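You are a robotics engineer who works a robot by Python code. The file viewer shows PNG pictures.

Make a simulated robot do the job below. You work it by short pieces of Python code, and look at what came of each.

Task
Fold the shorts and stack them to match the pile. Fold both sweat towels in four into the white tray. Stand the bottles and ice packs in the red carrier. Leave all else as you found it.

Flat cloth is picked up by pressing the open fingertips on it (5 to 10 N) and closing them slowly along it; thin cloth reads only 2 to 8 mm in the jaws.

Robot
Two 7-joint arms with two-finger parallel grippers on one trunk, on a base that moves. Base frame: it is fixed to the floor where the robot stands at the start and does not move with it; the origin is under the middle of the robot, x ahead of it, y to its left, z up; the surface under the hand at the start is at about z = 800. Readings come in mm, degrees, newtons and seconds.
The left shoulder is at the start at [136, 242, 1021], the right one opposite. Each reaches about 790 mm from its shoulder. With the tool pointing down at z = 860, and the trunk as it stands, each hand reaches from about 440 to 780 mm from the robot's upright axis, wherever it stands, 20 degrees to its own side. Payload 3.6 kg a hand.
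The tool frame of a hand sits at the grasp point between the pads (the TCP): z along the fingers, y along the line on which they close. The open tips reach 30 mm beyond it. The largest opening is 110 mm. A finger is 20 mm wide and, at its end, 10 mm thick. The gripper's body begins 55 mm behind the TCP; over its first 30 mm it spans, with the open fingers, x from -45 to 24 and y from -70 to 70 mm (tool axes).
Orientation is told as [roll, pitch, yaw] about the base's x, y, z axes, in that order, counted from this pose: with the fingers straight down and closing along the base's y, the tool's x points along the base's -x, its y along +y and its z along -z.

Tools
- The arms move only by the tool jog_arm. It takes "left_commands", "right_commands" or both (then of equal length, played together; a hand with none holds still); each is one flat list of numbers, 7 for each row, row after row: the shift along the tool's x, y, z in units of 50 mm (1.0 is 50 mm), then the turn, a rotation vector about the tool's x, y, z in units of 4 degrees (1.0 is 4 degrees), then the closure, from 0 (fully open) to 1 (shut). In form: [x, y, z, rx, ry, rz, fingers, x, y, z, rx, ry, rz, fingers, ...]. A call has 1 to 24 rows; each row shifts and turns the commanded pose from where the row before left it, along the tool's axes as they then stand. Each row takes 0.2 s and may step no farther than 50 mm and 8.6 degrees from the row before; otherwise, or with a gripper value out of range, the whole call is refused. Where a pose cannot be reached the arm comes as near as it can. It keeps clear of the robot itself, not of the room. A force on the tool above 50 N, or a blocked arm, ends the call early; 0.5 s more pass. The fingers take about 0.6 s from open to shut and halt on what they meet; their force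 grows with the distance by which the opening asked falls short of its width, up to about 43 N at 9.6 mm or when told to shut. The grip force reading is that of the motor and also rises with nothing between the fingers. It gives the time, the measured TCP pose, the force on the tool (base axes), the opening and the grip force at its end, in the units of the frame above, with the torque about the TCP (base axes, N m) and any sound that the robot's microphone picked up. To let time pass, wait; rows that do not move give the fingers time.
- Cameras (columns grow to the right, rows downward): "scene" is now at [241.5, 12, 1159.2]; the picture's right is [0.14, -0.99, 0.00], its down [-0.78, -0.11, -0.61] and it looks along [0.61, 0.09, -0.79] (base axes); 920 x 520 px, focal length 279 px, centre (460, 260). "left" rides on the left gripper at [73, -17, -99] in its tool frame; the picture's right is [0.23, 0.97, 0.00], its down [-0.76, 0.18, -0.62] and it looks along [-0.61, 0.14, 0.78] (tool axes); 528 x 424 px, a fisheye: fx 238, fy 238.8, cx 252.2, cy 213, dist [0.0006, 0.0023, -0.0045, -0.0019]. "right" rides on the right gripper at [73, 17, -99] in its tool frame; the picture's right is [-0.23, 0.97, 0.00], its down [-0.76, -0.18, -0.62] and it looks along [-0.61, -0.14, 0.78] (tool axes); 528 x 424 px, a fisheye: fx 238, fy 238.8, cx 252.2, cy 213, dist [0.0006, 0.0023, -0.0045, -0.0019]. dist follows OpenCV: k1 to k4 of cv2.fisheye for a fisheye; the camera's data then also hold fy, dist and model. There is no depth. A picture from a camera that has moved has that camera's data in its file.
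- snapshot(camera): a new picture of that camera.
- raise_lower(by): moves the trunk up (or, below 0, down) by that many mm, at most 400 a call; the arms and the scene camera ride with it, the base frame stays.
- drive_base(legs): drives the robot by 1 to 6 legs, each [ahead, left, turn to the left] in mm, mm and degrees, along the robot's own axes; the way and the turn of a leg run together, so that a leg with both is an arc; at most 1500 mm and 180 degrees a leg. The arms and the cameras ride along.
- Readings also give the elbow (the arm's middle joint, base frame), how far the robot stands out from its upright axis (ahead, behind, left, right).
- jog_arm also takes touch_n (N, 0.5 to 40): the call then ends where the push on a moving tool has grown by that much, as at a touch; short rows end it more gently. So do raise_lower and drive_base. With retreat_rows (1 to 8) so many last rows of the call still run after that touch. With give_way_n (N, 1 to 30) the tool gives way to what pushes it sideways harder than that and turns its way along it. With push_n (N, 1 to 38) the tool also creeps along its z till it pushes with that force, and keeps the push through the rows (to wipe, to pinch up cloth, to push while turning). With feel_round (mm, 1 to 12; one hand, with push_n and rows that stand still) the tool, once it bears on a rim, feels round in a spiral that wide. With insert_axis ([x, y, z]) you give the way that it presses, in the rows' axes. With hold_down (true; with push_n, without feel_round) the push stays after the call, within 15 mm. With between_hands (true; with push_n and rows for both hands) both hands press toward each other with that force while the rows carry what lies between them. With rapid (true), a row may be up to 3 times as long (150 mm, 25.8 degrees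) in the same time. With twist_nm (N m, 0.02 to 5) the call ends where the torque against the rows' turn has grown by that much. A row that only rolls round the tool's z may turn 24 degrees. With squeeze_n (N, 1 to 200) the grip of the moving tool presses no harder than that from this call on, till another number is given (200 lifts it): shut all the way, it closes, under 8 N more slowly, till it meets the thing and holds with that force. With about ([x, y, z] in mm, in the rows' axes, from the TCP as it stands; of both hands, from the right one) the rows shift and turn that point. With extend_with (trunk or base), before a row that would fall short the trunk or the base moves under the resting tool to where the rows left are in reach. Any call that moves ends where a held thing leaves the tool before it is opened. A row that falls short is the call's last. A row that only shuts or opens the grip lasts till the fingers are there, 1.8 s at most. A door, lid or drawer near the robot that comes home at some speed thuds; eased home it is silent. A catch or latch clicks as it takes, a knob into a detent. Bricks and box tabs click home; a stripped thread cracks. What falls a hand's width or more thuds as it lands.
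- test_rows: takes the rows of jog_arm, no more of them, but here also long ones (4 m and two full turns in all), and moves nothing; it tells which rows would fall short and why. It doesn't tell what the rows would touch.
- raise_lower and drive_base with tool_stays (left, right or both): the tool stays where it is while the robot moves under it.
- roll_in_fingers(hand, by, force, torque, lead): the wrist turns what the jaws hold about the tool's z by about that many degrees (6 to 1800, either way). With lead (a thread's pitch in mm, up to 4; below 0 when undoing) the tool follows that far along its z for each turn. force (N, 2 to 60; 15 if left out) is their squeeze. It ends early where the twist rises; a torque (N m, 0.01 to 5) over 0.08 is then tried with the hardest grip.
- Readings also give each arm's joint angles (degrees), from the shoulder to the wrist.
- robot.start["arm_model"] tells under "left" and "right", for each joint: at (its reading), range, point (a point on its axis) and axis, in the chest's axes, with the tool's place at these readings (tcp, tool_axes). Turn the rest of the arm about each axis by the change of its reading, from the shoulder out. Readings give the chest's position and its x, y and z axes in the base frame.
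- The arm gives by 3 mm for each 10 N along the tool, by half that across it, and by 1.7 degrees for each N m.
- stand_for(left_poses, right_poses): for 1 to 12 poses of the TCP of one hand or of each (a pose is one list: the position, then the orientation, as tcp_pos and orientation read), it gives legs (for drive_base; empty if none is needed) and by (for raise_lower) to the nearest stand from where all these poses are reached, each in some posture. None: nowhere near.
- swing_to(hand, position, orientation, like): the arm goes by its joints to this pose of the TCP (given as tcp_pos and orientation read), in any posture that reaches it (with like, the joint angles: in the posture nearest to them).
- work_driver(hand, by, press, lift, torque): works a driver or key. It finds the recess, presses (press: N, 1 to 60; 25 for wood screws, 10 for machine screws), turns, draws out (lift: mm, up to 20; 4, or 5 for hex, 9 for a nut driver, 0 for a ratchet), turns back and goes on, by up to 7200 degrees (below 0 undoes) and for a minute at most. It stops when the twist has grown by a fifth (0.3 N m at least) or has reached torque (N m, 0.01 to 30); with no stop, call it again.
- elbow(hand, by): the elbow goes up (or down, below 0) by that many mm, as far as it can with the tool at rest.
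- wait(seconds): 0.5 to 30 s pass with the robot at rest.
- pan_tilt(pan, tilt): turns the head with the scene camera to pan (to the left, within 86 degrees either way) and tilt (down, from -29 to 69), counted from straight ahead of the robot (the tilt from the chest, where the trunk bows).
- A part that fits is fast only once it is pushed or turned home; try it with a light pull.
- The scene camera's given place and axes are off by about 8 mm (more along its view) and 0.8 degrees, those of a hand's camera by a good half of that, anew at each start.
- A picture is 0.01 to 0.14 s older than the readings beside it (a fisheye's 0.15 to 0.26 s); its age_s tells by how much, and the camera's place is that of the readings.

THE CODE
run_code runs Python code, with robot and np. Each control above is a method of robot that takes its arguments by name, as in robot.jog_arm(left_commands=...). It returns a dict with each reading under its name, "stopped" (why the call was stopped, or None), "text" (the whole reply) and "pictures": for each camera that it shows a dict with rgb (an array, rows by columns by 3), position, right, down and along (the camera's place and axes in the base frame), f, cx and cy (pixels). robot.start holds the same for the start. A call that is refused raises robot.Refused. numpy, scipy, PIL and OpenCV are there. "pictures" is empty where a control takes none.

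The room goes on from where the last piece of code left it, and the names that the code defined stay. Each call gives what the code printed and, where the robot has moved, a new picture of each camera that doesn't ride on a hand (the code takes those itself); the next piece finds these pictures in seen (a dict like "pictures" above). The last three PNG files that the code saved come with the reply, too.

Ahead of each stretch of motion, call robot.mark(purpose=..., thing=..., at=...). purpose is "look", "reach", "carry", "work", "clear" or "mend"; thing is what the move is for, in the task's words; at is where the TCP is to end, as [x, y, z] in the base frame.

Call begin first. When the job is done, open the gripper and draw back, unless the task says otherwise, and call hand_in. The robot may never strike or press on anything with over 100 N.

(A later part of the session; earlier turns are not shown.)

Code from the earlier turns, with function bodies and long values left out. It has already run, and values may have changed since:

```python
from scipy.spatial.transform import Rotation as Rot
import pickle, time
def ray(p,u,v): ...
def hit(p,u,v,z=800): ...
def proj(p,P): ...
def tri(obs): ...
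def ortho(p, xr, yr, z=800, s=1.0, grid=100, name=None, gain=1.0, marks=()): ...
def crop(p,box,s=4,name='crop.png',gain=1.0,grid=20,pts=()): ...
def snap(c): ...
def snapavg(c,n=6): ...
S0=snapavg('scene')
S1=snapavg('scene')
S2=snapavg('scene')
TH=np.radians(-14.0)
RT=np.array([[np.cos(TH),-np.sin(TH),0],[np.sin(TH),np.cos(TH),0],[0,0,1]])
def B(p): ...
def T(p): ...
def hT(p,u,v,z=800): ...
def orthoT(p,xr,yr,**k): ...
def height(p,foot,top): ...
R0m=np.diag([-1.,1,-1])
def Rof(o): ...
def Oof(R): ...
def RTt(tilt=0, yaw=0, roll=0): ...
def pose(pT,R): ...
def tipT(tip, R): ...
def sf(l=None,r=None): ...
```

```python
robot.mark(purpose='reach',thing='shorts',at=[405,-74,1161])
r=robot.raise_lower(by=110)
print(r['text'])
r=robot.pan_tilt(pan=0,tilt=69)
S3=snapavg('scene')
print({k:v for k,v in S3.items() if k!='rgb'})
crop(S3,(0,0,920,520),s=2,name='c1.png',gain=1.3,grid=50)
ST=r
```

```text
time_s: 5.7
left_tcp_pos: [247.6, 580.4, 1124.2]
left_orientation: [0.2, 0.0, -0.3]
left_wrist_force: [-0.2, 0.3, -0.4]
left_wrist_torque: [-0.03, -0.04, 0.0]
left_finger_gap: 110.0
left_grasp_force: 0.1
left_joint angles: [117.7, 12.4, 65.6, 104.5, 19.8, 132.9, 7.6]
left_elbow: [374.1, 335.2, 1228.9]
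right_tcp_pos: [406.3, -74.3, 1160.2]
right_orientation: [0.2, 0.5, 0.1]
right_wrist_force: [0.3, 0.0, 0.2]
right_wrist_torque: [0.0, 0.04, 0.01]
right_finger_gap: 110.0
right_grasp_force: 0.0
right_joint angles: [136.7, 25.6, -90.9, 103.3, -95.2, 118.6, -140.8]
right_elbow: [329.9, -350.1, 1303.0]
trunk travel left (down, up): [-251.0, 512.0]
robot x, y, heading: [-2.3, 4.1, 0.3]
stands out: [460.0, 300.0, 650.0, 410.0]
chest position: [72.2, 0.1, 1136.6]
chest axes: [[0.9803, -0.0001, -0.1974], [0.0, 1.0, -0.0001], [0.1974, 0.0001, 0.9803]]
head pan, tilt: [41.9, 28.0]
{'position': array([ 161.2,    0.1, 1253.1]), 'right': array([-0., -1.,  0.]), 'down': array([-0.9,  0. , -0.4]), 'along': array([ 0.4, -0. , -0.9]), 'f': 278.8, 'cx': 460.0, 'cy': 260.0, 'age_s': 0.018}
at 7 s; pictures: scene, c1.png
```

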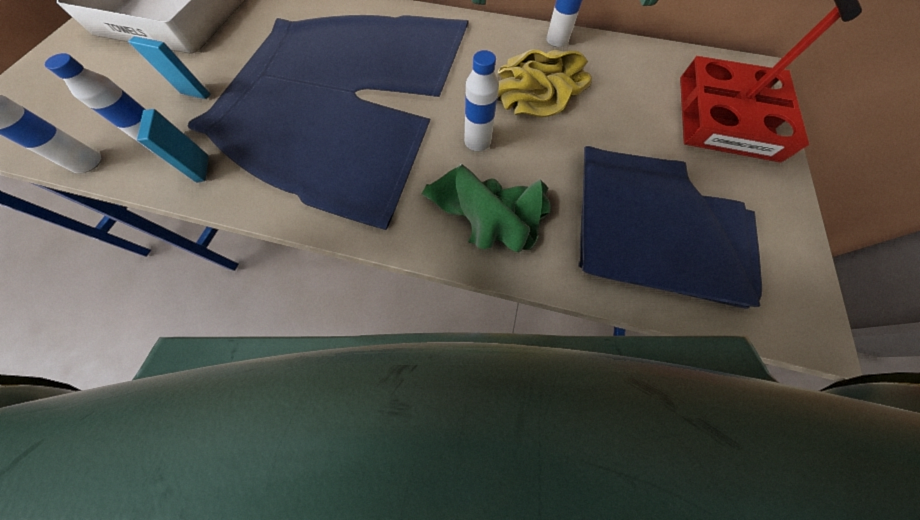

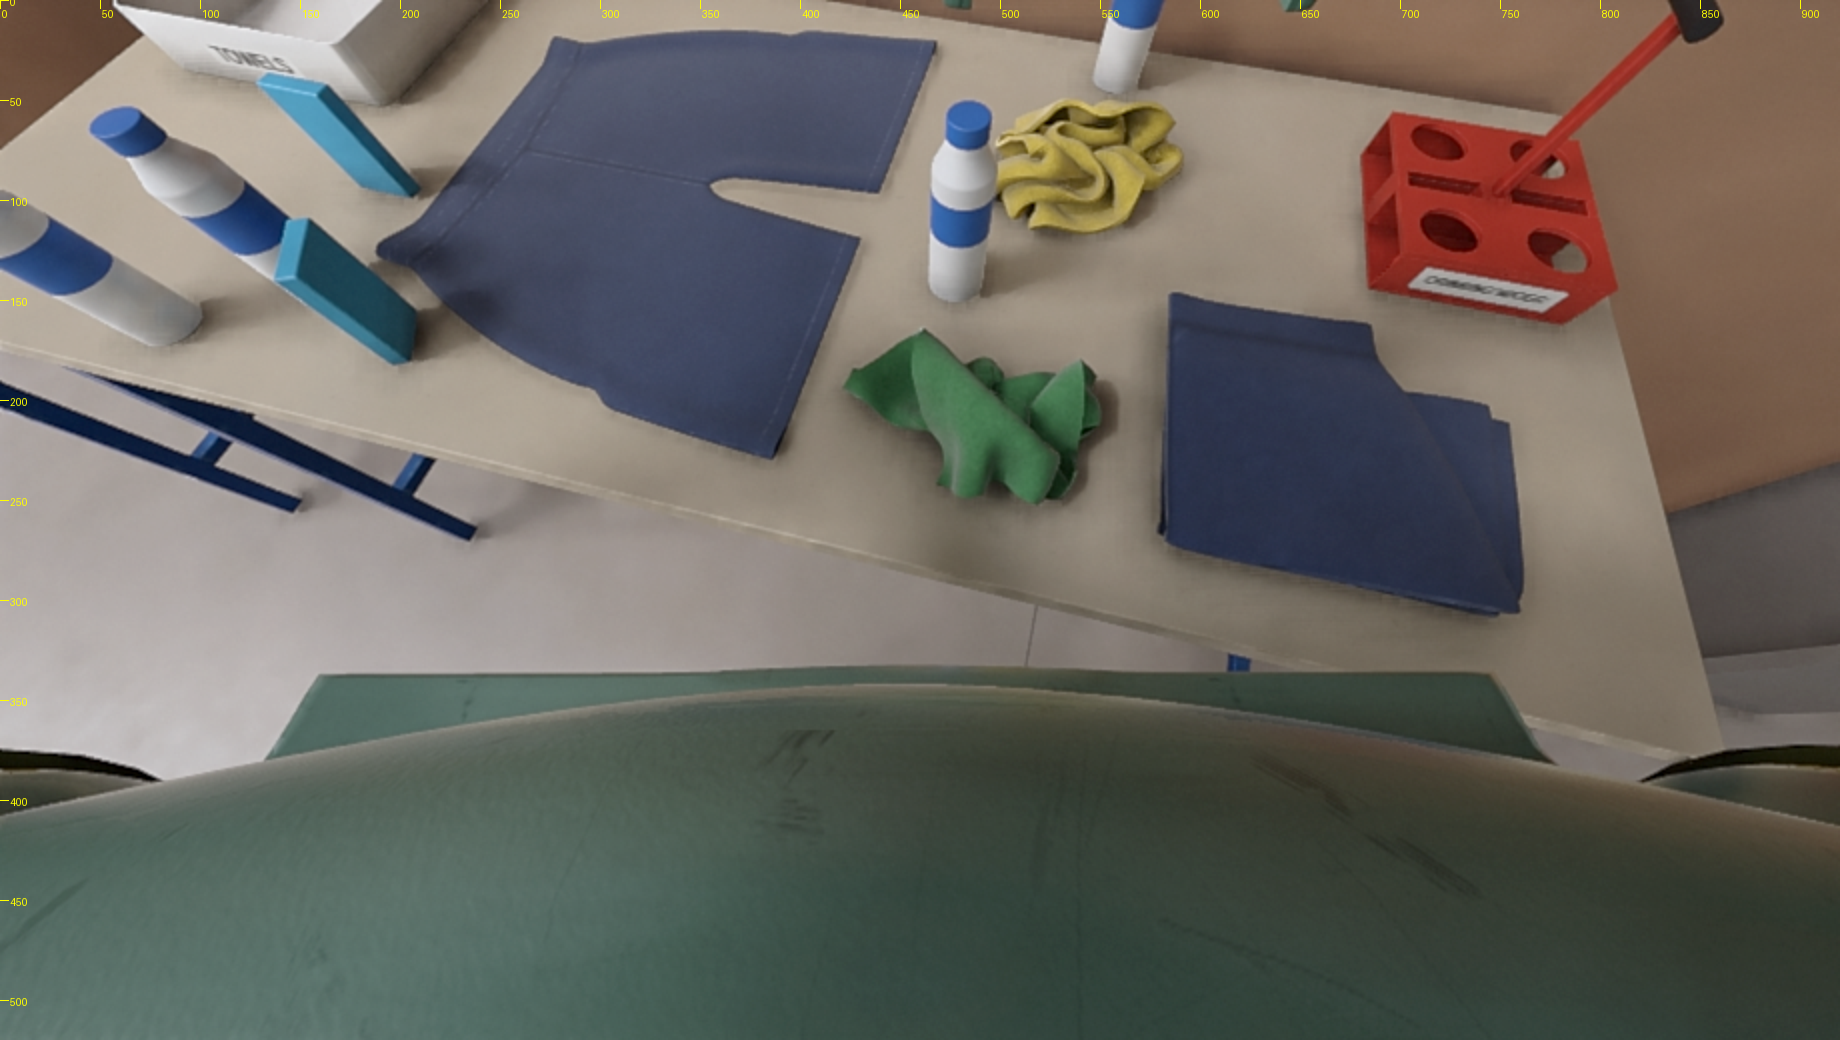

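```python
t0=time.time()
res=set()
for v in (-250,-150,-50,50,150,250,350,450):
  for u in (780,830,880,920,960):
    R=RTt(0)
    x=sf(r=[pose(tipT([u,v,803],R),R)])
    lg=x['legs']
    if lg:
        hd=sum(l[2] for l in lg); 
        xy=np.array([-2.3,4.1,0])+np.array([sum(l[0] for l in lg),sum(l[1] for l in lg),0])
        res.add((round(T(xy)[0]),round(T(xy)[1]),hd,x['by'],len(lg)))
        print(u,v,lg,x['by'],T(xy))
    else: print(u,v,lg,x['by'])
print(time.time()-t0)
```

```text
780 -250 [[150.0, -75.0, 0.0]] 0.0 [160.5 -33.1   0. ]
830 -250 [[150.0, -75.0, 0.0], [0.0, 0.0, 15.0]] 0.0 [160.5 -33.1   0. ]
880 -250 [[150.0, -150.0, 0.0], [0.0, 0.0, 15.0]] 0.0 [ 178.6 -105.8    0. ]
920 -250 [[150.0, -150.0, 0.0], [0.0, 0.0, 15.0]] 0.0 [ 178.6 -105.8    0. ]
960 -250 [[150.0, -225.0, 0.0], [0.0, 0.0, 60.0]] 100.0 [ 196.8 -178.6    0. ]
780 -150 [[150.0, -75.0, 0.0], [0.0, 0.0, 15.0]] 0.0 [160.5 -33.1   0. ]
830 -150 [[150.0, -75.0, 0.0], [0.0, 0.0, 15.0]] 0.0 [160.5 -33.1   0. ]
880 -150 [[150.0, -225.0, 0.0], [0.0, 0.0, 60.0]] 100.0 [ 196.8 -178.6    0. ]
920 -150 [[150.0, -225.0, 0.0], [0.0, 0.0, 60.0]] 100.0 [ 196.8 -178.6    0. ]
960 -150 [[150.0, -225.0, 0.0], [0.0, 0.0, 60.0]] 100.0 [ 196.8 -178.6    0. ]
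780 -50 [[225.0, 150.0, 0.0]] 0.0 [178.8 203.4   0. ]
830 -50 [[225.0, 150.0, 0.0], [0.0, 0.0, 15.0]] 0.0 [178.8 203.4   0. ]
880 -50 [[225.0, 150.0, 0.0], [0.0, 0.0, 30.0]] 0.0 [178.8 203.4   0. ]
920 -50 [[225.0, 150.0, 0.0], [0.0, 0.0, 30.0]] 0.0 [178.8 203.4   0. ]
960 -50 [[150.0, -225.0, 0.0], [0.0, 0.0, 60.0]] 100.0 [ 196.8 -178.6    0. ]
780 50 [[225.0, 150.0, 0.0]] 0.0 [178.8 203.4   0. ]
830 50 [[225.0, 150.0, 0.0], [0.0, 0.0, 15.0]] 0.0 [178.8 203.4   0. ]
880 50 [[225.0, 150.0, 0.0], [0.0, 0.0, 30.0]] 0.0 [178.8 203.4   0. ]
920 50 [[225.0, 150.0, 0.0], [0.0, 0.0, 30.0]] 0.0 [178.8 203.4   0. ]
960 50 [[225.0, 150.0, 0.0], [0.0, 0.0, 30.0]] 0.0 [178.8 203.4   0. ]
780 150 [[225.0, 150.0, 0.0], [0.0, 0.0, 15.0]] 0.0 [178.8 203.4   0. ]
830 150 [[225.0, 150.0, 0.0], [0.0, 0.0, 15.0]] 0.0 [178.8 203.4   0. ]
880 150 [[225.0, 150.0, 0.0], [0.0, 0.0, 30.0]] 0.0 [178.8 203.4   0. ]
920 150 [[225.0, 150.0, 0.0], [0.0, 0.0, 30.0]] 0.0 [178.8 203.4   0. ]
960 150 [[225.0, 150.0, 0.0], [0.0, 0.0, 30.0]] 0.0 [178.8 203.4   0. ]
780 250 [[225.0, 150.0, 0.0], [0.0, 0.0, 15.0]] 0.0 [178.8 203.4   0. ]
830 250 [[225.0, 150.0, 0.0], [0.0, 0.0, 30.0]] 0.0 [178.8 203.4   0. ]
880 250 [[225.0, 150.0, 0.0], [0.0, 0.0, 30.0]] 0.0 [178.8 203.4   0. ]
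920 250 [[225.0, 225.0, 0.0], [0.0, 0.0, 60.0]] 0.0 [160.7 276.2   0. ]
960 250 [[225.0, 225.0, 0.0], [0.0, 0.0, 60.0]] 0.0 [160.7 276.2   0. ]
780 350 [[225.0, 150.0, 0.0], [0.0, 0.0, 30.0]] 0.0 [178.8 203.4   0. ]
830 350 [[225.0, 225.0, 0.0], [0.0, 0.0, 30.0]] 0.0 [160.7 276.2   0. ]
880 350 [[225.0, 225.0, 0.0], [0.0, 0.0, 60.0]] 0.0 [160.7 276.2   0. ]
920 350 [[225.0, 225.0, 0.0], [0.0, 0.0, 60.0]] 0.0 [160.7 276.2   0. ]
960 350 [[225.0, 225.0, 0.0], [0.0, 0.0, 60.0]] 0.0 [160.7 276.2   0. ]
780 450 [[225.0, 300.0, 0.0], [0.0, 0.0, 30.0]] 0.0 [142.5 348.9   0. ]
830 450 [[225.0, 225.0, 0.0], [0.0, 0.0, 60.0]] 0.0 [160.7 276.2   0. ]
880 450 [[225.0, 225.0, 0.0], [0.0, 0.0, 60.0]] 0.0 [160.7 276.2   0. ]
920 450 [[300.0, 450.0, 0.0], [0.0, 0.0, 60.0]] 0.0 [179.  512.6   0. ]
960 450 [[300.0, 450.0, 0.0], [0.0, 0.0, 60.0]] 0.0 [179.  512.6   0. ]
9.477968692779541
at 7 s; pictures: scene
```

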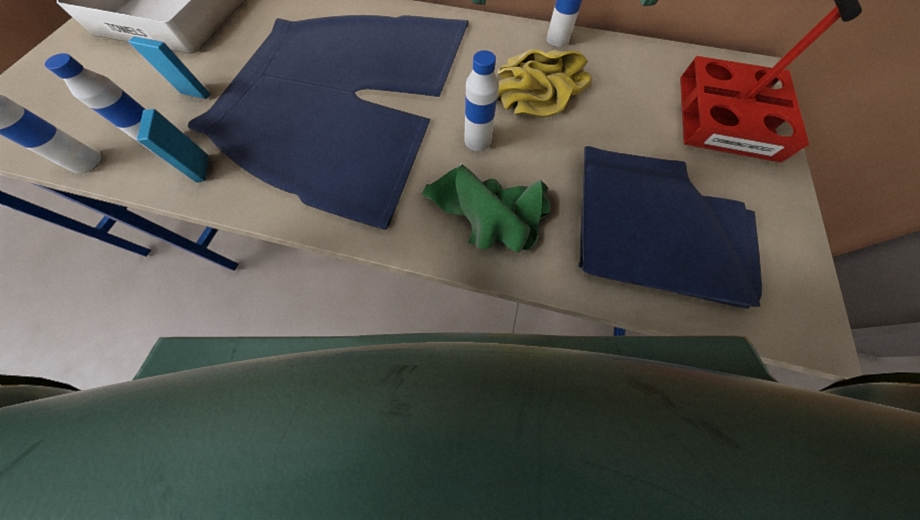

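```python
from scipy.optimize import least_squares
AM=robot.start['arm_model']
def fk(h,q):
    m=AM[h]; R=np.eye(3); t=np.zeros(3); pts=[]
    for i in range(7):
        p=np.array(m['point'][i]);a=np.array(m['axis'][i]);a=a/np.linalg.norm(a)
        pts.append(R@p+t)
        Ri=Rot.from_rotvec(a*np.radians(q[i]-m['at'][i])).as_matrix()
        t=R@(p-Ri@p)+t; R=R@Ri
    return R@np.array(m['tcp'])+t, R@np.array(m['tool_axes']).T, np.array(pts)
def chest_of(r): return np.array(r['chest position']),np.array(r['chest axes']).T
def chest_at(u0,v0,hd,dz=0):
    # hd relative to table normal ; dz relative to the trunk height 1136.6
    bow=np.interp(1136.6+dz,[1027.4,1136.6,1300],[np.arcsin(.325),np.arcsin(.1974),0])
    Rz=RT@Rot.from_euler('z',hd,degrees=True).as_matrix()
    return B([u0,v0,0])+Rz@np.array([4.5+355*np.sin(bow),-4,1136.6+dz]), Rz@Rot.from_euler('y',bow).as_matrix()
def ik(h,P,R,ch,q0,wq=0.02,elb=None):
    cp,cR=ch; Pc=cR.T@(P-cp); Rc=cR.T@R; rg=np.array(AM[h]['range'])
    q0=np.clip(np.array(q0,float),rg[:,0]+2.01,rg[:,1]-2.01)
    def f(q):
        p,Rr,pts=fk(h,q)
        return np.r_[p-Pc,np.degrees(Rot.from_matrix(Rr@Rc.T).as_rotvec())*3,wq*(q-q0)]
    s=least_squares(f,q0,bounds=(rg[:,0]+2,rg[:,1]-2),max_nfev=60)
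    e=f(s.x); p,Rr,pts=fk(h,s.x)
    return s.x,np.linalg.norm(e[:3]),np.linalg.norm(e[3:6])/3,T(pts@cR.T+cp)
for h in ('left','right'):
    p,R,pts=fk(h,ST[h+'_joint angles']);cp,cR=chest_of(ST)
    print(cR@p+cp,ST[h+'_tcp_pos'],Oof(cR@R),ST[h+'_orientation'],cR@pts[3]+cp,ST[h+'_elbow'])
    print('upper',np.linalg.norm(pts[3]-pts[1]),'fore',np.linalg.norm(pts[5]-pts[3]),'hand',np.linalg.norm(p-pts[5]))
print(chest_at(*T([-2.3,4.1,0])[:2],14.3))
qL=ST['left_joint angles'];qR=ST['right_joint angles']
for (u0,v0,hd) in [(170,420,0),(170,400,10),(170,380,15),(170,350,20)]:
  ch=chest_at(u0,v0,hd)
  print(u0,v0,hd)
  for tilt in (0,10,20,30):
    R=RTt(tilt)
    a=ik('left',B(tipT([850,675,800],R)),R,ch,[90,20,20,40,0,60,0]);b=ik('right',B(tipT([965,245,800],R)),R,ch,[90,20,-20,40,0,60,0])
    print('  ',tilt,'L',round(a[1],1),round(a[2],1),a[0],'R',round(b[1],1),round(b[2],1),b[0])
```

```text
[ 245.6  580.1 1125. ] [246.2, 580.6, 1124.7] [ 0.1 -0.2 -0.3] [0.2, -0.1, -0.3] [ 373.3  334.6 1229.7] [372.7, 335.0, 1230.1]
upper 313.33613955549924 fore 289.44464963624324 hand 189.91948412358153
[ 404.5  -74.5 1161.4] [405.0, -74.3, 1161.1] [0.2 0.4 0.2] [0.2, 0.4, 0.1] [ 329.9 -350.3 1303. ] [329.9, -350.1, 1303.0]
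upper 313.3309115835867 fore 289.5469977394065 hand 189.9897065511031
(array([  72.3,    0.5, 1136.6]), array([[ 1. , -0. ,  0.2],
       [ 0. ,  1. ,  0. ],
       [-0.2,  0. ,  1. ]]))
170 420 0
   0 L 0.0 0.0 [ 88.1 -10.8  79.4  26.4  72.9  98.4 134.6] R 55.2 17.9 [ 86.8  -1.9 -44.6  11.2  63.2 -77.6  32. ]
   10 L 0.1 0.0 [  68.7  -14.2   36.3   54.2    1.3 -110.8   17.2] R 38.8 11.9 [ 85.1  -3.5 -27.6  11.1  43.8 -72.9  29.4]
   20 L 0.0 0.0 [  63.   -21.    40.7   69.3   -3.5 -101.9    5.3] R 22.3 6.4 [ 84.3  -3.4 -32.8  11.1  44.6 -66.2  28.7]
   30 L 0.0 0.0 [ 50.2 -15.1  23.7  79.9  13.  -99.2  10.6] R 5.9 1.5 [ 83.   -3.4 -35.6  11.3  42.1 -58.7  28.5]
170 400 10
   0 L 17.3 6.1 [ 87.  -11.6  47.6  11.2 104.1  92.1 145.8] R 33.8 11.5 [ 87.1   7.7 -46.   11.1  70.3 -85.3  35.3]
   10 L 0.2 0.1 [ 86.7  -9.   24.9   7.7  -0.8 -86.   20.6] R 16.9 5.6 [ 85.3   5.7 -24.3  11.1  46.3 -81.2  32.5]
   20 L 0.1 0.0 [ 65.2 -14.7  15.6  49.9  12.5 -98.2  18.1] R 0.1 0.0 [ 86.4   3.1  -0.7   5.9  18.7 -71.9  27.8]
   30 L 0.2 0.0 [ 55.  -11.8   6.1  64.4  19.7 -93.   17.7] R 0.0 0.0 [ 64.6   7.9 -12.2  47.6  31.6 -83.5  38.3]
170 380 15
   0 L 28.2 9.8 [ 86.1 -14.4  36.3  11.3 115.9  88.4 146.6] R 24.8 8.7 [ 85.9  10.3 -26.3  11.1  54.4 -90.5  36.5]
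   10 L 11.1 3.7 [ 85.   -8.9 -23.4  11.1  44.3 -83.6  22.3] R 7.8 2.6 [ 85.7  10.5 -34.4  11.1  58.3 -84.3  35.7]
   20 L 0.1 0.0 [ 74.2 -18.5  27.1  33.7  -2.2 -86.8  11.1] R 0.0 0.0 [ 70.3  11.3 -11.8  39.2  39.1 -92.8  41.5]
   30 L 0.0 0.0 [ 60.4 -15.8   9.1  54.   14.3 -86.6  12.1] R 0.1 0.0 [ 59.    9.9  -5.1  57.   30.1 -89.5  40.3]
170 350 20
   0 L 40.5 13.6 [ 85.6 -16.5  28.6  11.2 124.5  83.9 146.6] R 17.4 6.1 [ 86.   14.  -31.1  10.9  61.3 -93.2  39.7]
   10 L 23.7 7.7 [ 85.2 -10.6 -33.8  11.1  51.9 -78.1  18.8] R 0.3 0.1 [ 85.7  10.3   5.    9.   21.9 -87.5  34.8]
   20 L 6.8 2.1 [ 84.2 -10.6 -28.5  10.8  45.6 -71.6  15.1] R 0.1 0.0 [ 65.5  18.1 -16.9  49.2  47.8 -98.2  50.2]
   30 L 0.1 0.0 [ 68.6  -7.9 -15.9  38.8  33.2 -77.8  17.8] R 0.1 0.0 [ 55.5  17.2 -11.1  63.7  37.7 -93.1  49.5]
at 7 s; pictures: none, as the robot has not moved
```

```python
print('leg feet',hT(S3,237,268,0),hT(S3,149,253,0),hT(S0,237,328,0),hT(S1,557,483,0))
def show(x): return T(x[0]).round(1),x[1]
print('b1 cap',show(tri([(S1,174,304),(S2,770,359),(S3,484.5,56.5)])))
print('b4 cap',show(tri([(S0,99,107),(S2,389.7,221.5),(S3,58,61.5)])))
for z in (945,950,955): print(z,hT(S0,99,107,z),hT(S2,389.7,221.5,z),hT(S3,58,61.5,z),hT(S3,484.5,56.5,z))
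from scipy.spatial.transform import Slerp
from scipy.interpolate import PchipInterpolator
GR={'left':0.0,'right':0.0}
def upd(r):
    global ST
    ST=r; return r
def cur(h): return T(ST[h+'_tcp_pos']),Rof(ST[h+'_orientation'])
def tipof(h):
    p,R=cur(h); return p+30*T(R[:,2])
def gap2c(g): return float(np.clip(1-g/110.,0,1))
def brief(r=None):
    r=r or ST
    s=f"t={r['time_s']} stop={r['stopped']} base={T([*r['robot x, y, heading'][:2],0])[:2]} hd={r['robot x, y, heading'][2]+14:.1f} chest z={r['chest position'][2]}"
    for h in ('left','right'):
        R=Rof(r[h+'_orientation']);p=T(r[h+'_tcp_pos'])
        s+=f"\n {h}: tcp{p} tip{p+30*T(R[:,2])} o{Oof(RT.T@R)} F{T(r[h+'_wrist_force'])} gap {r[h+'_finger_gap']} gf {r[h+'_grasp_force']} q{np.round(r[h+'_joint angles']).astype(int)} el{T(r[h+'_elbow']).round()}"
    known=('time_s','left_','right_','trunk travel','robot x','stands out','chest ','head pan')
    ex=[l for l in r['text'].split('\n') if not l.startswith(known)]
    if ex: s+='\n '+' | '.join(ex)
    print(s)
def curve(h,wps,start=None):
    # wps: list of (posT, R or None, closure or None); returns f(s in 0..K) 
    p,R=start if start else cur(h); P=[p];Rs=[R];G=[GR[h]]
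    for w in wps:
        P.append(np.array(w[0],float) if w[0] is not None else P[-1]);Rs.append(w[1] if len(w)>1 and w[1] is not None else Rs[-1]);G.append(w[2] if len(w)>2 and w[2] is not None else G[-1])
    return np.array(P),Rot.from_matrix(np.array(Rs)),np.array(G)
def plan(left=None,right=None,step=40,rstep=7.5,ease=True,smooth=True,nmin=1):
    hs={h:curve(h,w) for h,w in (('left',left),('right',right)) if w}
    K=len(next(iter(hs.values()))[0])
    seg=np.zeros(K-1)
    for P,Rs,G in hs.values():
        assert len(P)==K
        seg=np.maximum(seg,np.maximum(np.linalg.norm(np.diff(P,axis=0),axis=1)/step,np.degrees((Rs[:-1].inv()*Rs[1:]).magnitude())/rstep))
    seg=np.maximum(seg,0.05); kn=np.r_[0,np.cumsum(seg)]
    n=max(nmin,int(np.ceil(kn[-1]+(1.0 if ease and kn[-1]>1.5 else 0))))
    while True:
        w=np.ones(n)
        if ease and n>=4: w[0]=w[-1]=0.5
        s=np.minimum(np.cumsum(w)/w.sum()*kn[-1],kn[-1]); out={};ok=True;path={}
        for h,(P,Rs,G) in hs.items():
            pp=PchipInterpolator(kn,P)(s) if smooth and K>2 else np.stack([np.interp(s,kn,P[:,i]) for i in range(3)],1)
            rr=Slerp(kn,Rs)(s).as_matrix();gg=np.interp(s,kn,G)
            p0=P[0];Rp=Rs[0].as_matrix();rows=[]
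            for p,R,g in zip(pp,rr,gg):
                d=Rp.T@B(p-p0);rv=np.degrees(Rot.from_matrix(Rp.T@R).as_rotvec())
                if np.linalg.norm(d)>49.5 or np.linalg.norm(rv)>8.5: ok=False
                rows.append([*(d/50),*(rv/4),float(g)]);p0=p;Rp=R
            out[h]=np.array(rows);path[h]=(pp,rr)
        if ok: return out,path
        n+=1
def flat(a): return [float(x) for x in np.asarray(a).ravel()]
def test(rows):
    n=len(next(iter(rows.values())))
    if n>24:
        # merge rows pairwise for the test only
        k=int(np.ceil(n/24));nr={}
        for h,a in rows.items():
            o=[]
            for i in range(0,n,k):
                R=np.eye(3);p=np.zeros(3)
                for r_ in a[i:i+k]:
                    p=p+R@r_[:3];R=R@Rot.from_rotvec(np.radians(r_[3:6]*4)).as_matrix()
                o.append([*p,*(np.degrees(Rot.from_matrix(R).as_rotvec())/4),r_[6]])
            nr[h]=np.array(o)
        rows=nr
    return robot.test_rows(**{h+'_commands':flat(a) for h,a in rows.items()})['text']
def run(rows,quiet=False,**opt):
    n=len(next(iter(rows.values())));k=int(np.ceil(n/24));m=int(np.ceil(n/k))
    for i in range(0,n,m):
        r=upd(robot.jog_arm(**{h+'_commands':flat(a[i:i+m]) for h,a in rows.items()},**opt))
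        for h,a in rows.items(): GR[h]=float(a[i:i+m][-1][6])
        if r['stopped']: break
    if not quiet: brief(r)
    return r
def go(left=None,right=None,step=40,rstep=7.5,ease=True,smooth=True,nmin=1,quiet=False,**opt):
    rows,_=plan(left,right,step,rstep,ease,smooth,nmin); return run(rows,quiet,**opt)
def leg_to(u,v,hd,frm=None):
    x,y,h=frm or ST['robot x, y, heading']; tg=B([u,v,0])[:2]; t=np.radians(hd-14-h); hr=np.radians(h)
    d=np.array([[np.cos(hr),np.sin(hr)],[-np.sin(hr),np.cos(hr)]])@(tg-[x,y])
    V=np.eye(2) if abs(t)<1e-6 else np.array([[np.sin(t),-(1-np.cos(t))],[1-np.cos(t),np.sin(t)]])/t
    a=np.linalg.solve(V,d); return [float(a[0]),float(a[1]),float(np.degrees(t))]
def drive(u,v,hd,**k):
    r=upd(robot.drive_base(legs=[leg_to(u,v,hd)],**k)); brief(r); return r
def mark(purpose,thing,pT): robot.mark(purpose=purpose,thing=thing,at=[float(x) for x in B(pT)])
def head(pan,tilt): return upd(robot.pan_tilt(pan=float(pan),tilt=float(tilt)))
brief(); print(leg_to(165,400,10))
```

```text
leg feet [ 331.8 1177.8    0. ] [ 298.4 1633.8    0. ] [ 334.9 1178.8    0. ] [ 318.3 -495.7    0. ]
b1 cap (array([620.6, 112.6, 956. ]), [array([0.1, 2.3]), array([-0.2,  0.4]), array([ 0.8, -2.2])])
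b4 cap (array([425. , 724.1, 972.4]), [array([-0.8,  0.6]), array([ 0.9, -0.2]), array([-0.7,  0.1])])
945 [455.4 821.2 945. ] [448.3 797.2 945. ] [451.8 790.2 945. ] [632.1 115.4 945. ]
950 [450.2 803.7 950. ] [443.6 783.9 950. ] [447. 778. 950.] [624.3 114.2 950. ]
955 [445.  786.1 955. ] [439.  770.6 955. ] [442.2 765.8 955. ] [616.6 112.9 955. ]
t=7.2 stop=None base=[-3.3  3.4] hd=14.3 chest z=1136.8
 left: tcp[  98.4  622.9 1124.7] tip[  98.5  623.  1094.7] o[ 0.2 -0.1 13.7] F[-0.2 -0.  -0.1] gap 110.0 gf 0.2 q[118  12  66 104  20 133   8] el[ 281.  415. 1230.]
 right: tcp[ 410.9   25.9 1161.1] tip[ 410.7   25.9 1131.1] o[ 0.2  0.4 14.1] F[-0.1 -0.   0. ] gap 110.0 gf 0.0 q[ 137   26  -91  103  -95  119 -141] el[ 405. -260. 1303.]
[248.08201929610186, 352.37444117349617, -4.3]
at 7 s; pictures: none, as the robot has not moved
```

```python
mark('reach','shorts',[580,480,1160])
drive(160,400,10)
robot.mark(purpose='look',thing='wall sign above the shorts',at=ST['right_tcp_pos'])
head(0,10)
S4=snapavg('scene',3);crop(S4,(0,0,920,520),s=2,name='c1.png',grid=50)
robot.mark(purpose='look',thing='shorts',at=ST['right_tcp_pos'])
head(0,52)
S5=snapavg('scene');crop(S5,(0,0,920,520),s=2,name='c2.png',gain=1.3,grid=50)
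orthoT(S5,(200,1150),(-250,1250),s=1.1,name='o1.png',gain=1.4,z=803)
```

```text
t=10.9 stop=None base=[164.2 391.3] hd=9.5 chest z=1136.7
 left: tcp[ 308.1 1005.5 1125.4] tip[ 308.2 1005.6 1095.4] o[ 0.2 -0.2  9.4] F[ 0.  -0.2  0. ] gap 110.0 gf 0.0 q[118  12  66 104  20 133   8] el[ 475.  785. 1230.]
 right: tcp[ 574.7  386.4 1161.1] tip[ 574.5  386.5 1131.1] o[0.2 0.3 9.8] F[-0.3 -0.3  0.1] gap 110.0 gf 0.0 q[ 137   26  -91  103  -95  119 -141] el[ 548.  103. 1303.]
at 14 s; pictures: scene, c1.png, c2.png, o1.png
```

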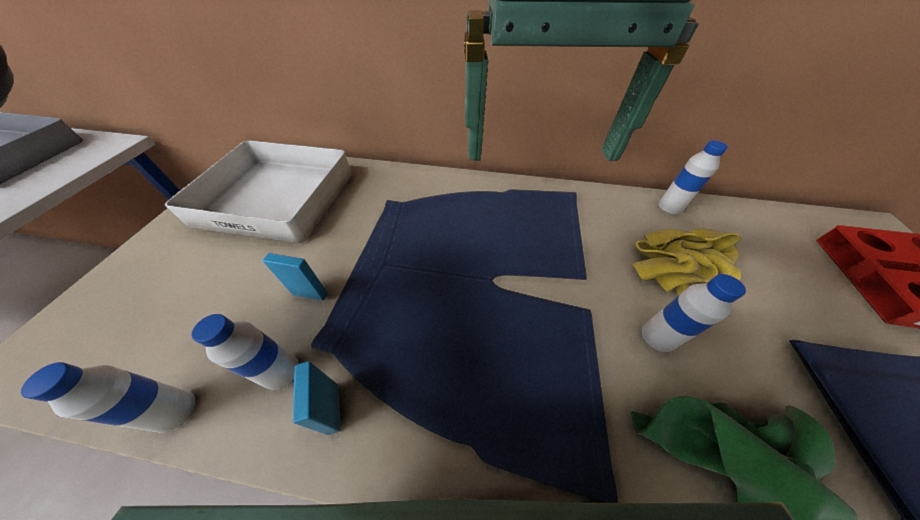

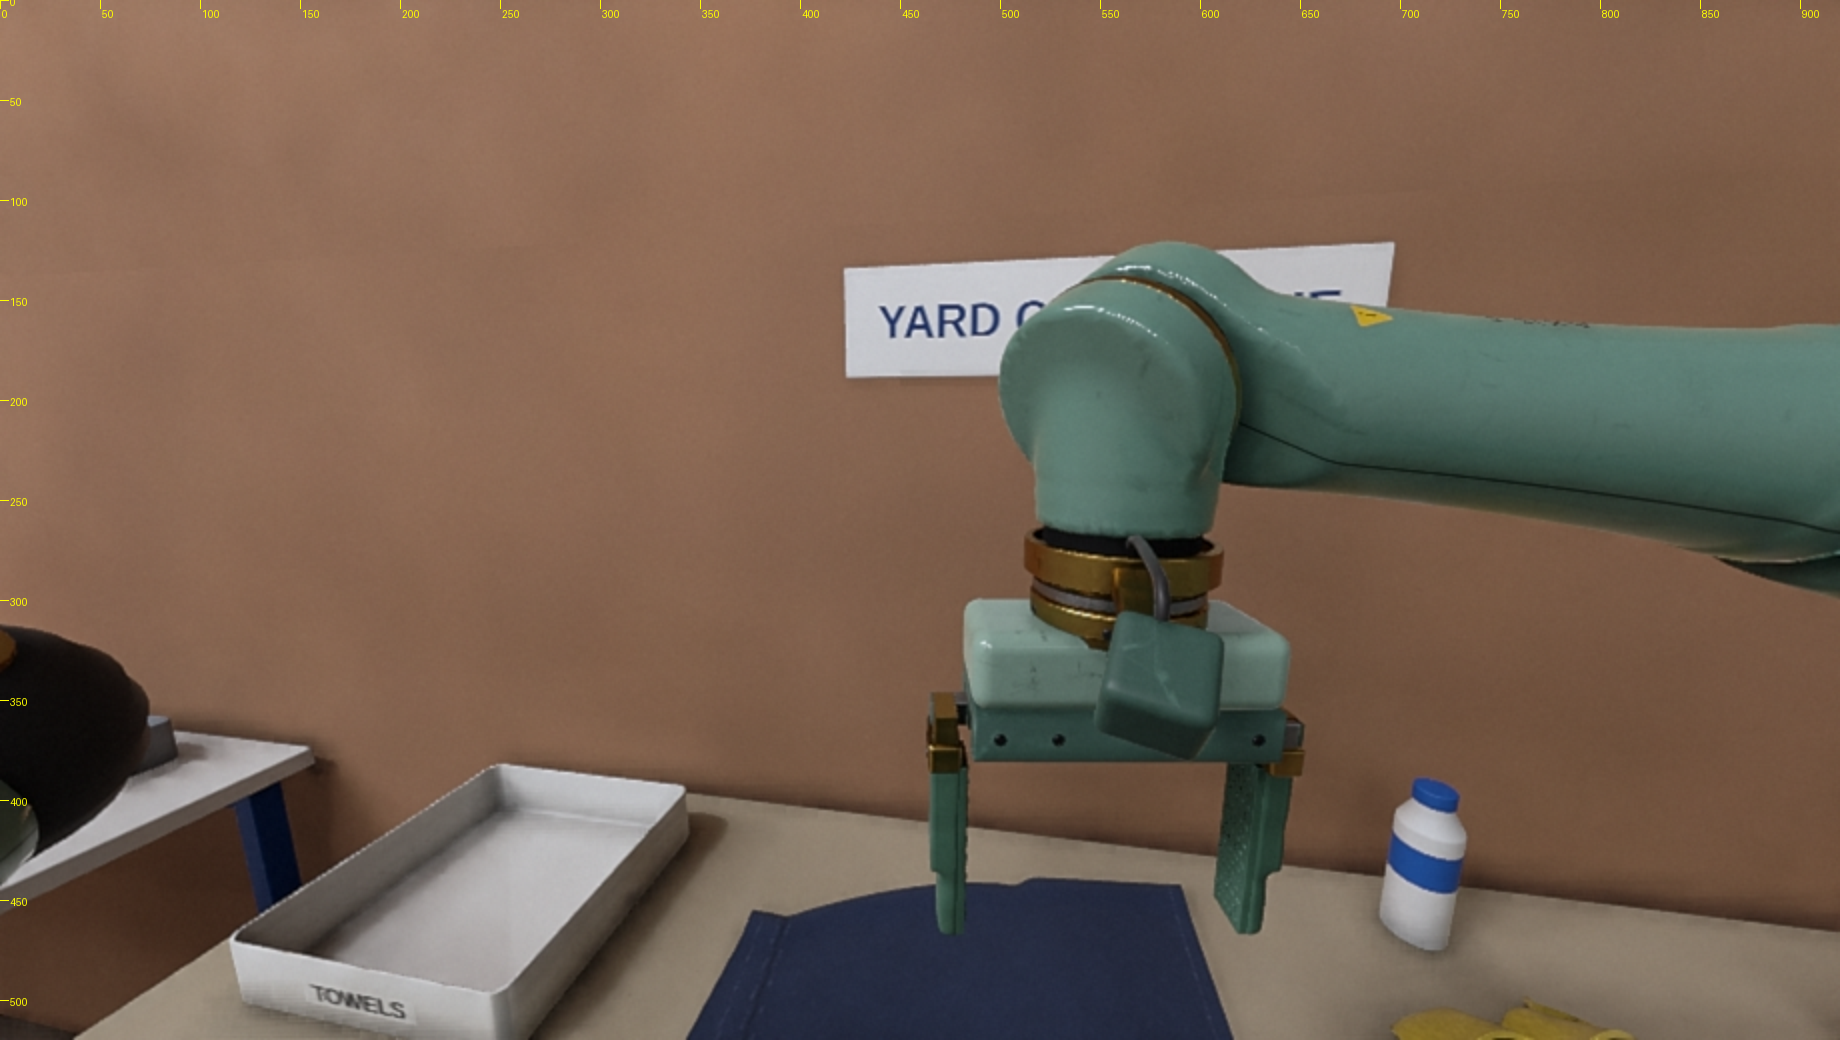

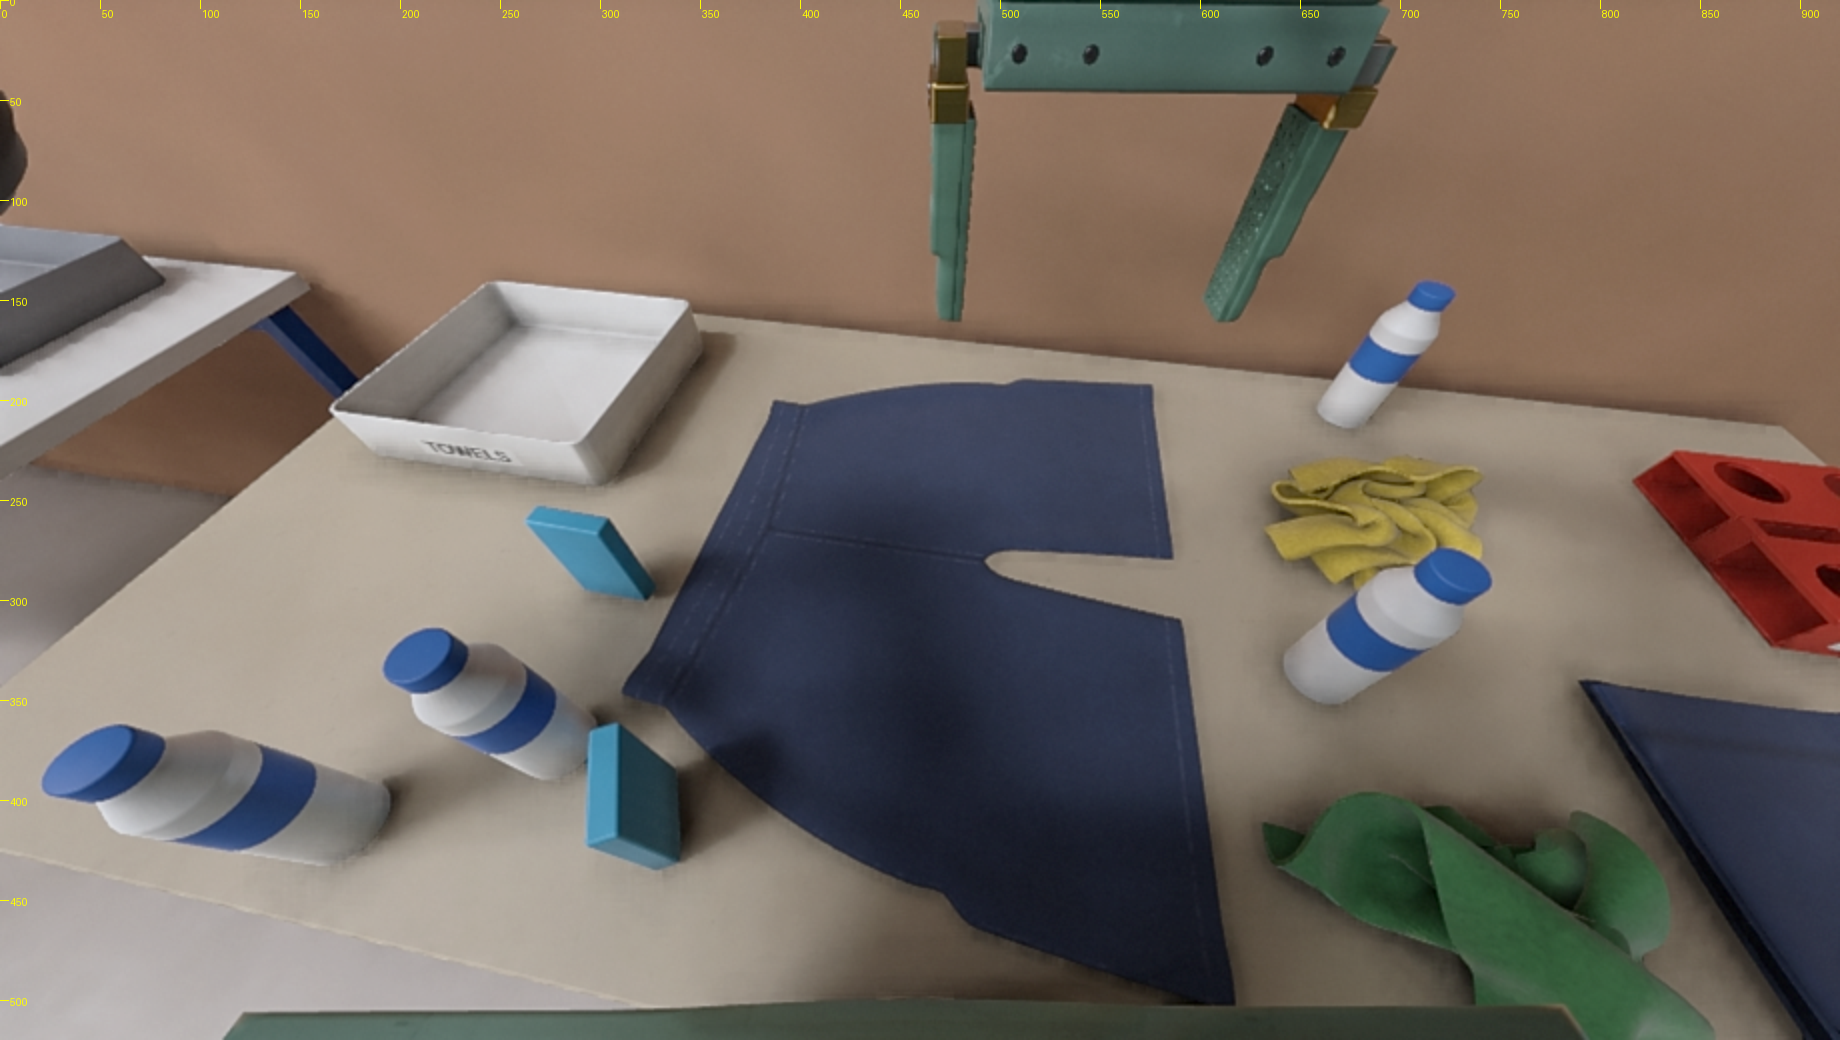

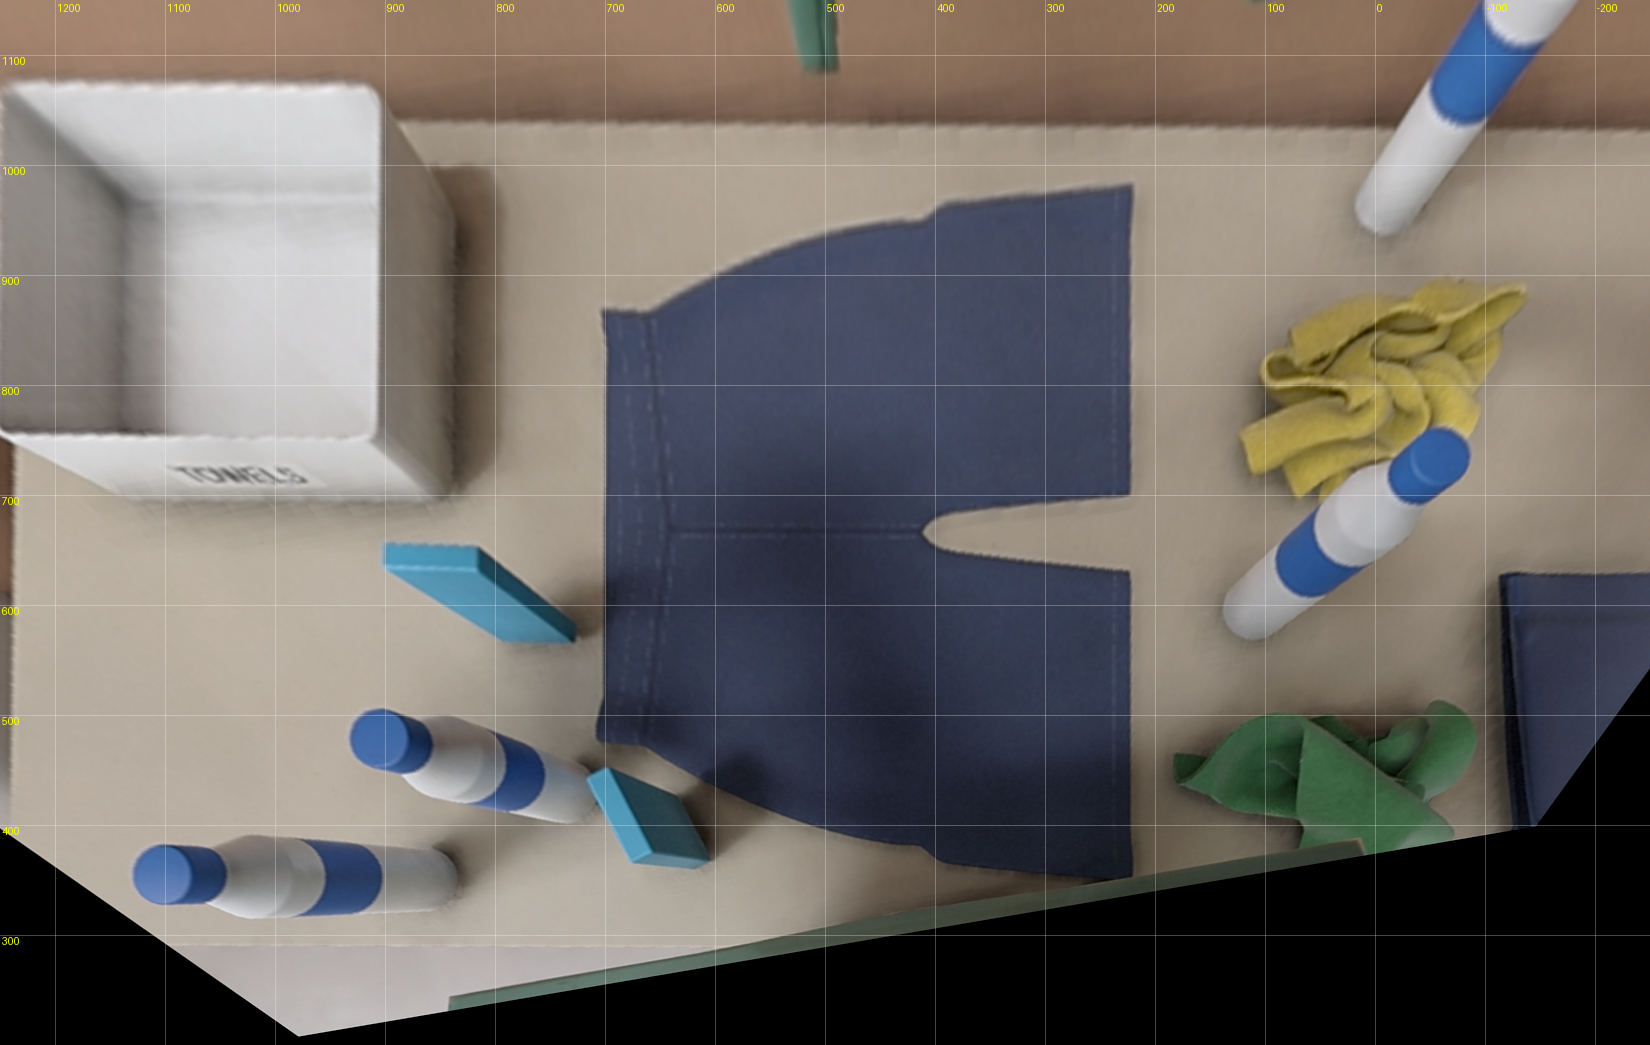

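```python
print('b4',show(tri([(S0,99,107),(S5,211,327.5),(S3,58,61.5)])))
print('b1',show(tri([(S1,174,304),(S2,770,359),(S3,484.5,56.5),(S5,728,285.5)])))
RL1=RTt(17);RR1=RTt(24)
gl=np.array([853,677,803.]);gr=np.array([967,248,803.])
def above(tip,R,d): return tipT(np.array(tip)-d*T(R[:,2]),R)
c40=gap2c(42)
rows,path=plan(left=[([600,810,1070],RTt(8,4),0.3),(above(gl,RL1,45),RL1,c40)],right=[([770,310,1040],RTt(12,4),0.3),(above(gr,RR1,45),RR1,c40)])
print(len(rows['left']),test(rows))
rows2,_=plan(left=[([600,810,1070],RTt(8,4),0.3),(above(gl,RL1,45),RL1,c40),(above(gl,RL1,-8),RL1,c40)],right=[([770,310,1040],RTt(12,4),0.3),(above(gr,RR1,45),RR1,c40),(above(gr,RR1,-8),RR1,c40)])
print(test(rows2))
```

```text
b4 (array([430. , 733.1, 969.2]), [array([1.3, 0.4]), array([-1.1,  1. ]), array([-0.5, -0.8])])
b1 (array([601.2, 109.6, 966.8]), [array([-3.8,  4.2]), array([3.8, 3. ]), array([ 0.6, -1.1]), array([ 0.2, -2.2])])
19 left hand would fall short: row 8, 9, 10, 11, 12, 13, 14, 15, 16, 17, 18, 19 (row 8: joint 2, 6 at its end (1 is at the shoulder); short by 13.0 mm and 0.0 degrees; another posture of the arm reaches the last pose; with extend_with the robot looks for a place from which the rows are in reach)
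left hand would fall short: row 8, 9, 10, 11, 12, 13, 14, 15, 16, 17, 18 (row 8: joint 2, 6 at its end (1 is at the shoulder); short by 19.0 mm and 1.0 degrees; another posture of the arm reaches the last pose; with extend_with the robot looks for a place from which the rows are in reach)
right hand would fall short: row 20 (row 20: joint 7 at its end (1 is at the shoulder); short by 11.0 mm and 0.0 degrees; the last pose is in reach with the trunk moved by -100.0 mm; with extend_with the robot looks for a place from which the rows are in reach)
at 14 s; pictures: scene
```

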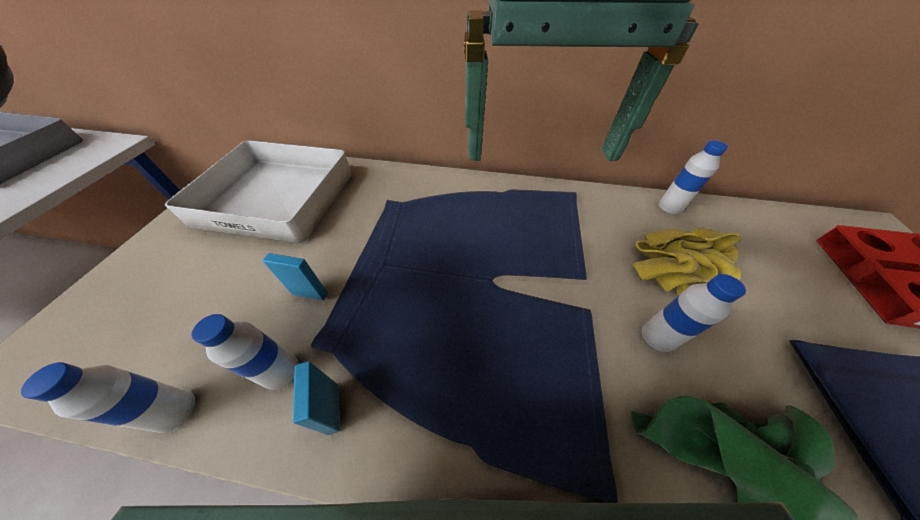

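```python
rng=np.random.default_rng(0)
def margin(h,q):
    rg=np.array(AM[h]['range']); return np.minimum(q-rg[:,0],rg[:,1]-q)
def sols(h,pT,R,ch=None,n=40):
    ch=ch or chest_of(ST); rg=np.array(AM[h]['range']); out=[]
    for i in range(n):
        q0=rg[:,0]+rng.random(7)*(rg[:,1]-rg[:,0])
        q,e,a,pts=ik(h,B(pT),R,ch,q0,wq=0.003)
        if e<1 and a<0.5: out.append((q,pts))
    return out
def showsols(h,pT,R,ch=None,n=40,k=8):
    o=sols(h,pT,R,ch,n); o.sort(key=lambda x:-margin(h,x[0])[[0,1,2,4,5,6]].min())
    for q,pts in o[:k]: print('  ',h,q.round(),'m',margin(h,q).min().round(),'elbow',pts[3].round())
t0=time.time()
print('pick');showsols('left',tipT(gl,RL1),RL1);showsols('right',tipT(gr,RR1),RR1)
chb=chest_at(-100,391,9.5)
print('lay');showsols('left',tipT([487,677,820],RTt(-25)),RTt(-25),chb);showsols('right',tipT([365,248,820],RTt(50)),RTt(50),chb)
print(time.time()-t0)
```

```text
pick
   left [ 84.   9. -70.  34.  85. -81.  38.] m 32.0 elbow [ 504.  717. 1050.]
   left [  96.    8. -113.   34.  121.  -66.   34.] m 31.0 elbow [ 513.  717. 1092.]
   left [ 80.   7. -55.  34.  74. -86.  37.] m 30.0 elbow [ 502.  710. 1037.]
   left [ 79.   6. -48.  34.  68. -88.  36.] m 29.0 elbow [ 501.  705. 1031.]
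   left [ 78.   5. -46.  34.  67. -88.  35.] m 28.0 elbow [ 501.  703. 1029.]
   left [ 78.   4. -42.  34.  64. -89.  35.] m 27.0 elbow [ 501.  700. 1027.]
   left [ 76.   2. -31.  34.  54. -92.  33.] m 25.0 elbow [ 500.  690. 1020.]
   left [ 74.  -0. -22.  34.  47. -93.  31.] m 23.0 elbow [ 499.  682. 1016.]
   right [ 89.   7. -87.  11.  96. -64.  34.] m 9.0 elbow [ 596.  210. 1066.]
   right [  90.    7. -102.   11.  111.  -62.   33.] m 9.0 elbow [ 596.  210. 1066.]
   right [  91.    7. -110.   11.  119.  -61.   33.] m 9.0 elbow [ 596.  210. 1066.]
   right [ 87.   7. -63.  11.  75. -66.  33.] m 9.0 elbow [ 596.  210. 1066.]
   right [ 86.   6. -55.  11.  67. -67.  33.] m 9.0 elbow [ 596.  210. 1066.]
   right [ 85.   6. -46.  11.  59. -68.  33.] m 9.0 elbow [ 596.  210. 1066.]
   right [ 84.   5. -31.  11.  45. -69.  31.] m 9.0 elbow [ 596.  210. 1066.]
   right [  92.    7. -120.   11.  128.  -60.   32.] m 9.0 elbow [ 596.  210. 1066.]
lay
   right [  14.   40.  -43.  142.   21. -110.   98.] m 2.0 elbow [ 96. -11. 881.]
   right [  24.   46.  -54.  142.   26. -114.  110.] m 2.0 elbow [134. -30. 908.]
   right [  29.   48.  -60.  142.   28. -115.  115.] m 2.0 elbow [151. -35. 922.]
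   right [  56.   53.  -89.  142.   36. -119.  135.] m 2.0 elbow [217. -40. 982.]
   right [  49.   53.  -82.  142.  135.  118. -128.] m 2.0 elbow [203. -41. 968.]
   right [  69.   52. -103.  142.  138.  119. -116.] m 2.0 elbow [ 246.  -32. 1014.]
   right [  18.   42.  -47.  142.  130.  112. -150.] m 2.0 elbow [111. -20. 891.]
   right [  83.   49. -117.  142.  142.  119. -106.] m 2.0 elbow [ 274.  -17. 1048.]
13.560664415359497
at 14 s; pictures: none, as the robot has not moved
```

```python
def simswing(h,q1,ch=None,n=9):
    cp,cR=ch or chest_of(ST);q0=np.array(ST[h+'_joint angles'])
    for s in np.linspace(0,1,n):
        p,R,pts=fk(h,q0+(q1-q0)*s);Rw=cR@R
        print('  ',round(s,2),'tip',T(cR@p+cp+30*Rw[:,2]).round(),'z',T(Rw[:,2]).round(1),'wrist',T(cR@pts[5]+cp).round(),'elb',T(cR@pts[3]+cp).round())
RL1=RTt(18);RR1=RTt(30)
pl=above(gl,RL1,130);pr=above(gr,RR1,130)
ql=ik('left',B(pl),RL1,chest_of(ST),[85,15,-60,60,70,-95,45]);qr=ik('right',B(pr),RR1,chest_of(ST),[85,20,-65,60,70,-90,50])
print(ql[:3],qr[:3]);simswing('left',ql[0]);simswing('right',qr[0])
```

```text
(array([  85.4,   20.9,  -58. ,   66.1,   92.3, -110.2,   61.9]), np.float64(0.005559511570926965), np.float64(0.0012488253600649027)) (array([ 81.5,  34. , -61.3,  76.9,  78.1, -97.6,  75.2]), np.float64(0.006281313097898256), np.float64(0.0014856650176309422))
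   0.0 tip [ 307. 1006. 1095.] z [ 0.  0. -1.] wrist [ 307. 1005. 1315.] elb [ 474.  785. 1230.]
   0.12 tip [ 221. 1054. 1210.] z [-0.5  0.3 -0.8] wrist [ 335.  977. 1381.] elb [ 478.  787. 1216.]
   0.25 tip [ 210. 1062. 1394.] z [-0.8  0.6 -0.2] wrist [ 385.  934. 1430.] elb [ 482.  788. 1200.]
   0.38 tip [ 310.  997. 1578.] z [-0.6  0.5  0.6] wrist [ 451.  882. 1454.] elb [ 486.  787. 1183.]
   0.5 tip [ 504.  867. 1663.] z [-0.1  0.2  1. ] wrist [ 527.  826. 1448.] elb [ 489.  786. 1164.]
   0.62 tip [ 717.  722. 1590.] z [ 0.5 -0.2  0.8] wrist [ 603.  773. 1409.] elb [ 492.  785. 1142.]
   0.75 tip [ 859.  623. 1382.] z [ 0.9 -0.5  0.2] wrist [ 670.  727. 1339.] elb [ 492.  783. 1118.]
   0.88 tip [ 884.  610. 1127.] z [ 0.8 -0.4 -0.5] wrist [ 719.  694. 1245.] elb [ 490.  782. 1092.]
   1.0 tip [813. 677. 927.] z [ 0.3 -0.  -1. ] wrist [ 745.  677. 1136.] elb [ 485.  782. 1065.]
   0.0 tip [ 574.  387. 1131.] z [-0.  0. -1.] wrist [ 575.  387. 1351.] elb [ 547.  103. 1303.]
   0.12 tip [ 556.  469. 1144.] z [-0.2  0.4 -0.9] wrist [ 607.  379. 1338.] elb [ 564.  100. 1274.]
   0.25 tip [ 560.  538. 1205.] z [-0.4  0.8 -0.5] wrist [ 640.  368. 1321.] elb [ 577.   97. 1243.]
   0.38 tip [ 621.  568. 1285.] z [-0.2  1.  -0.1] wrist [ 673.  355. 1298.] elb [ 586.   93. 1211.]
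   0.5 tip [ 736.  549. 1328.] z [0.1 1.  0.3] wrist [ 704.  339. 1270.] elb [ 592.   88. 1179.]
   0.62 tip [ 865.  486. 1294.] z [0.6 0.8 0.3] wrist [ 732.  320. 1236.] elb [ 593.   83. 1146.]
   0.75 tip [ 952.  401. 1183.] z [ 0.9  0.5 -0.1] wrist [ 757.  299. 1197.] elb [ 591.   76. 1114.]
   0.88 tip [ 961.  318. 1040.] z [ 0.8  0.2 -0.5] wrist [ 778.  275. 1153.] elb [ 585.   70. 1084.]
   1.0 tip [902. 248. 916.] z [ 0.5  0.  -0.9] wrist [ 792.  248. 1106.] elb [ 576.   62. 1054.]
at 14 s; pictures: none, as the robot has not moved
```

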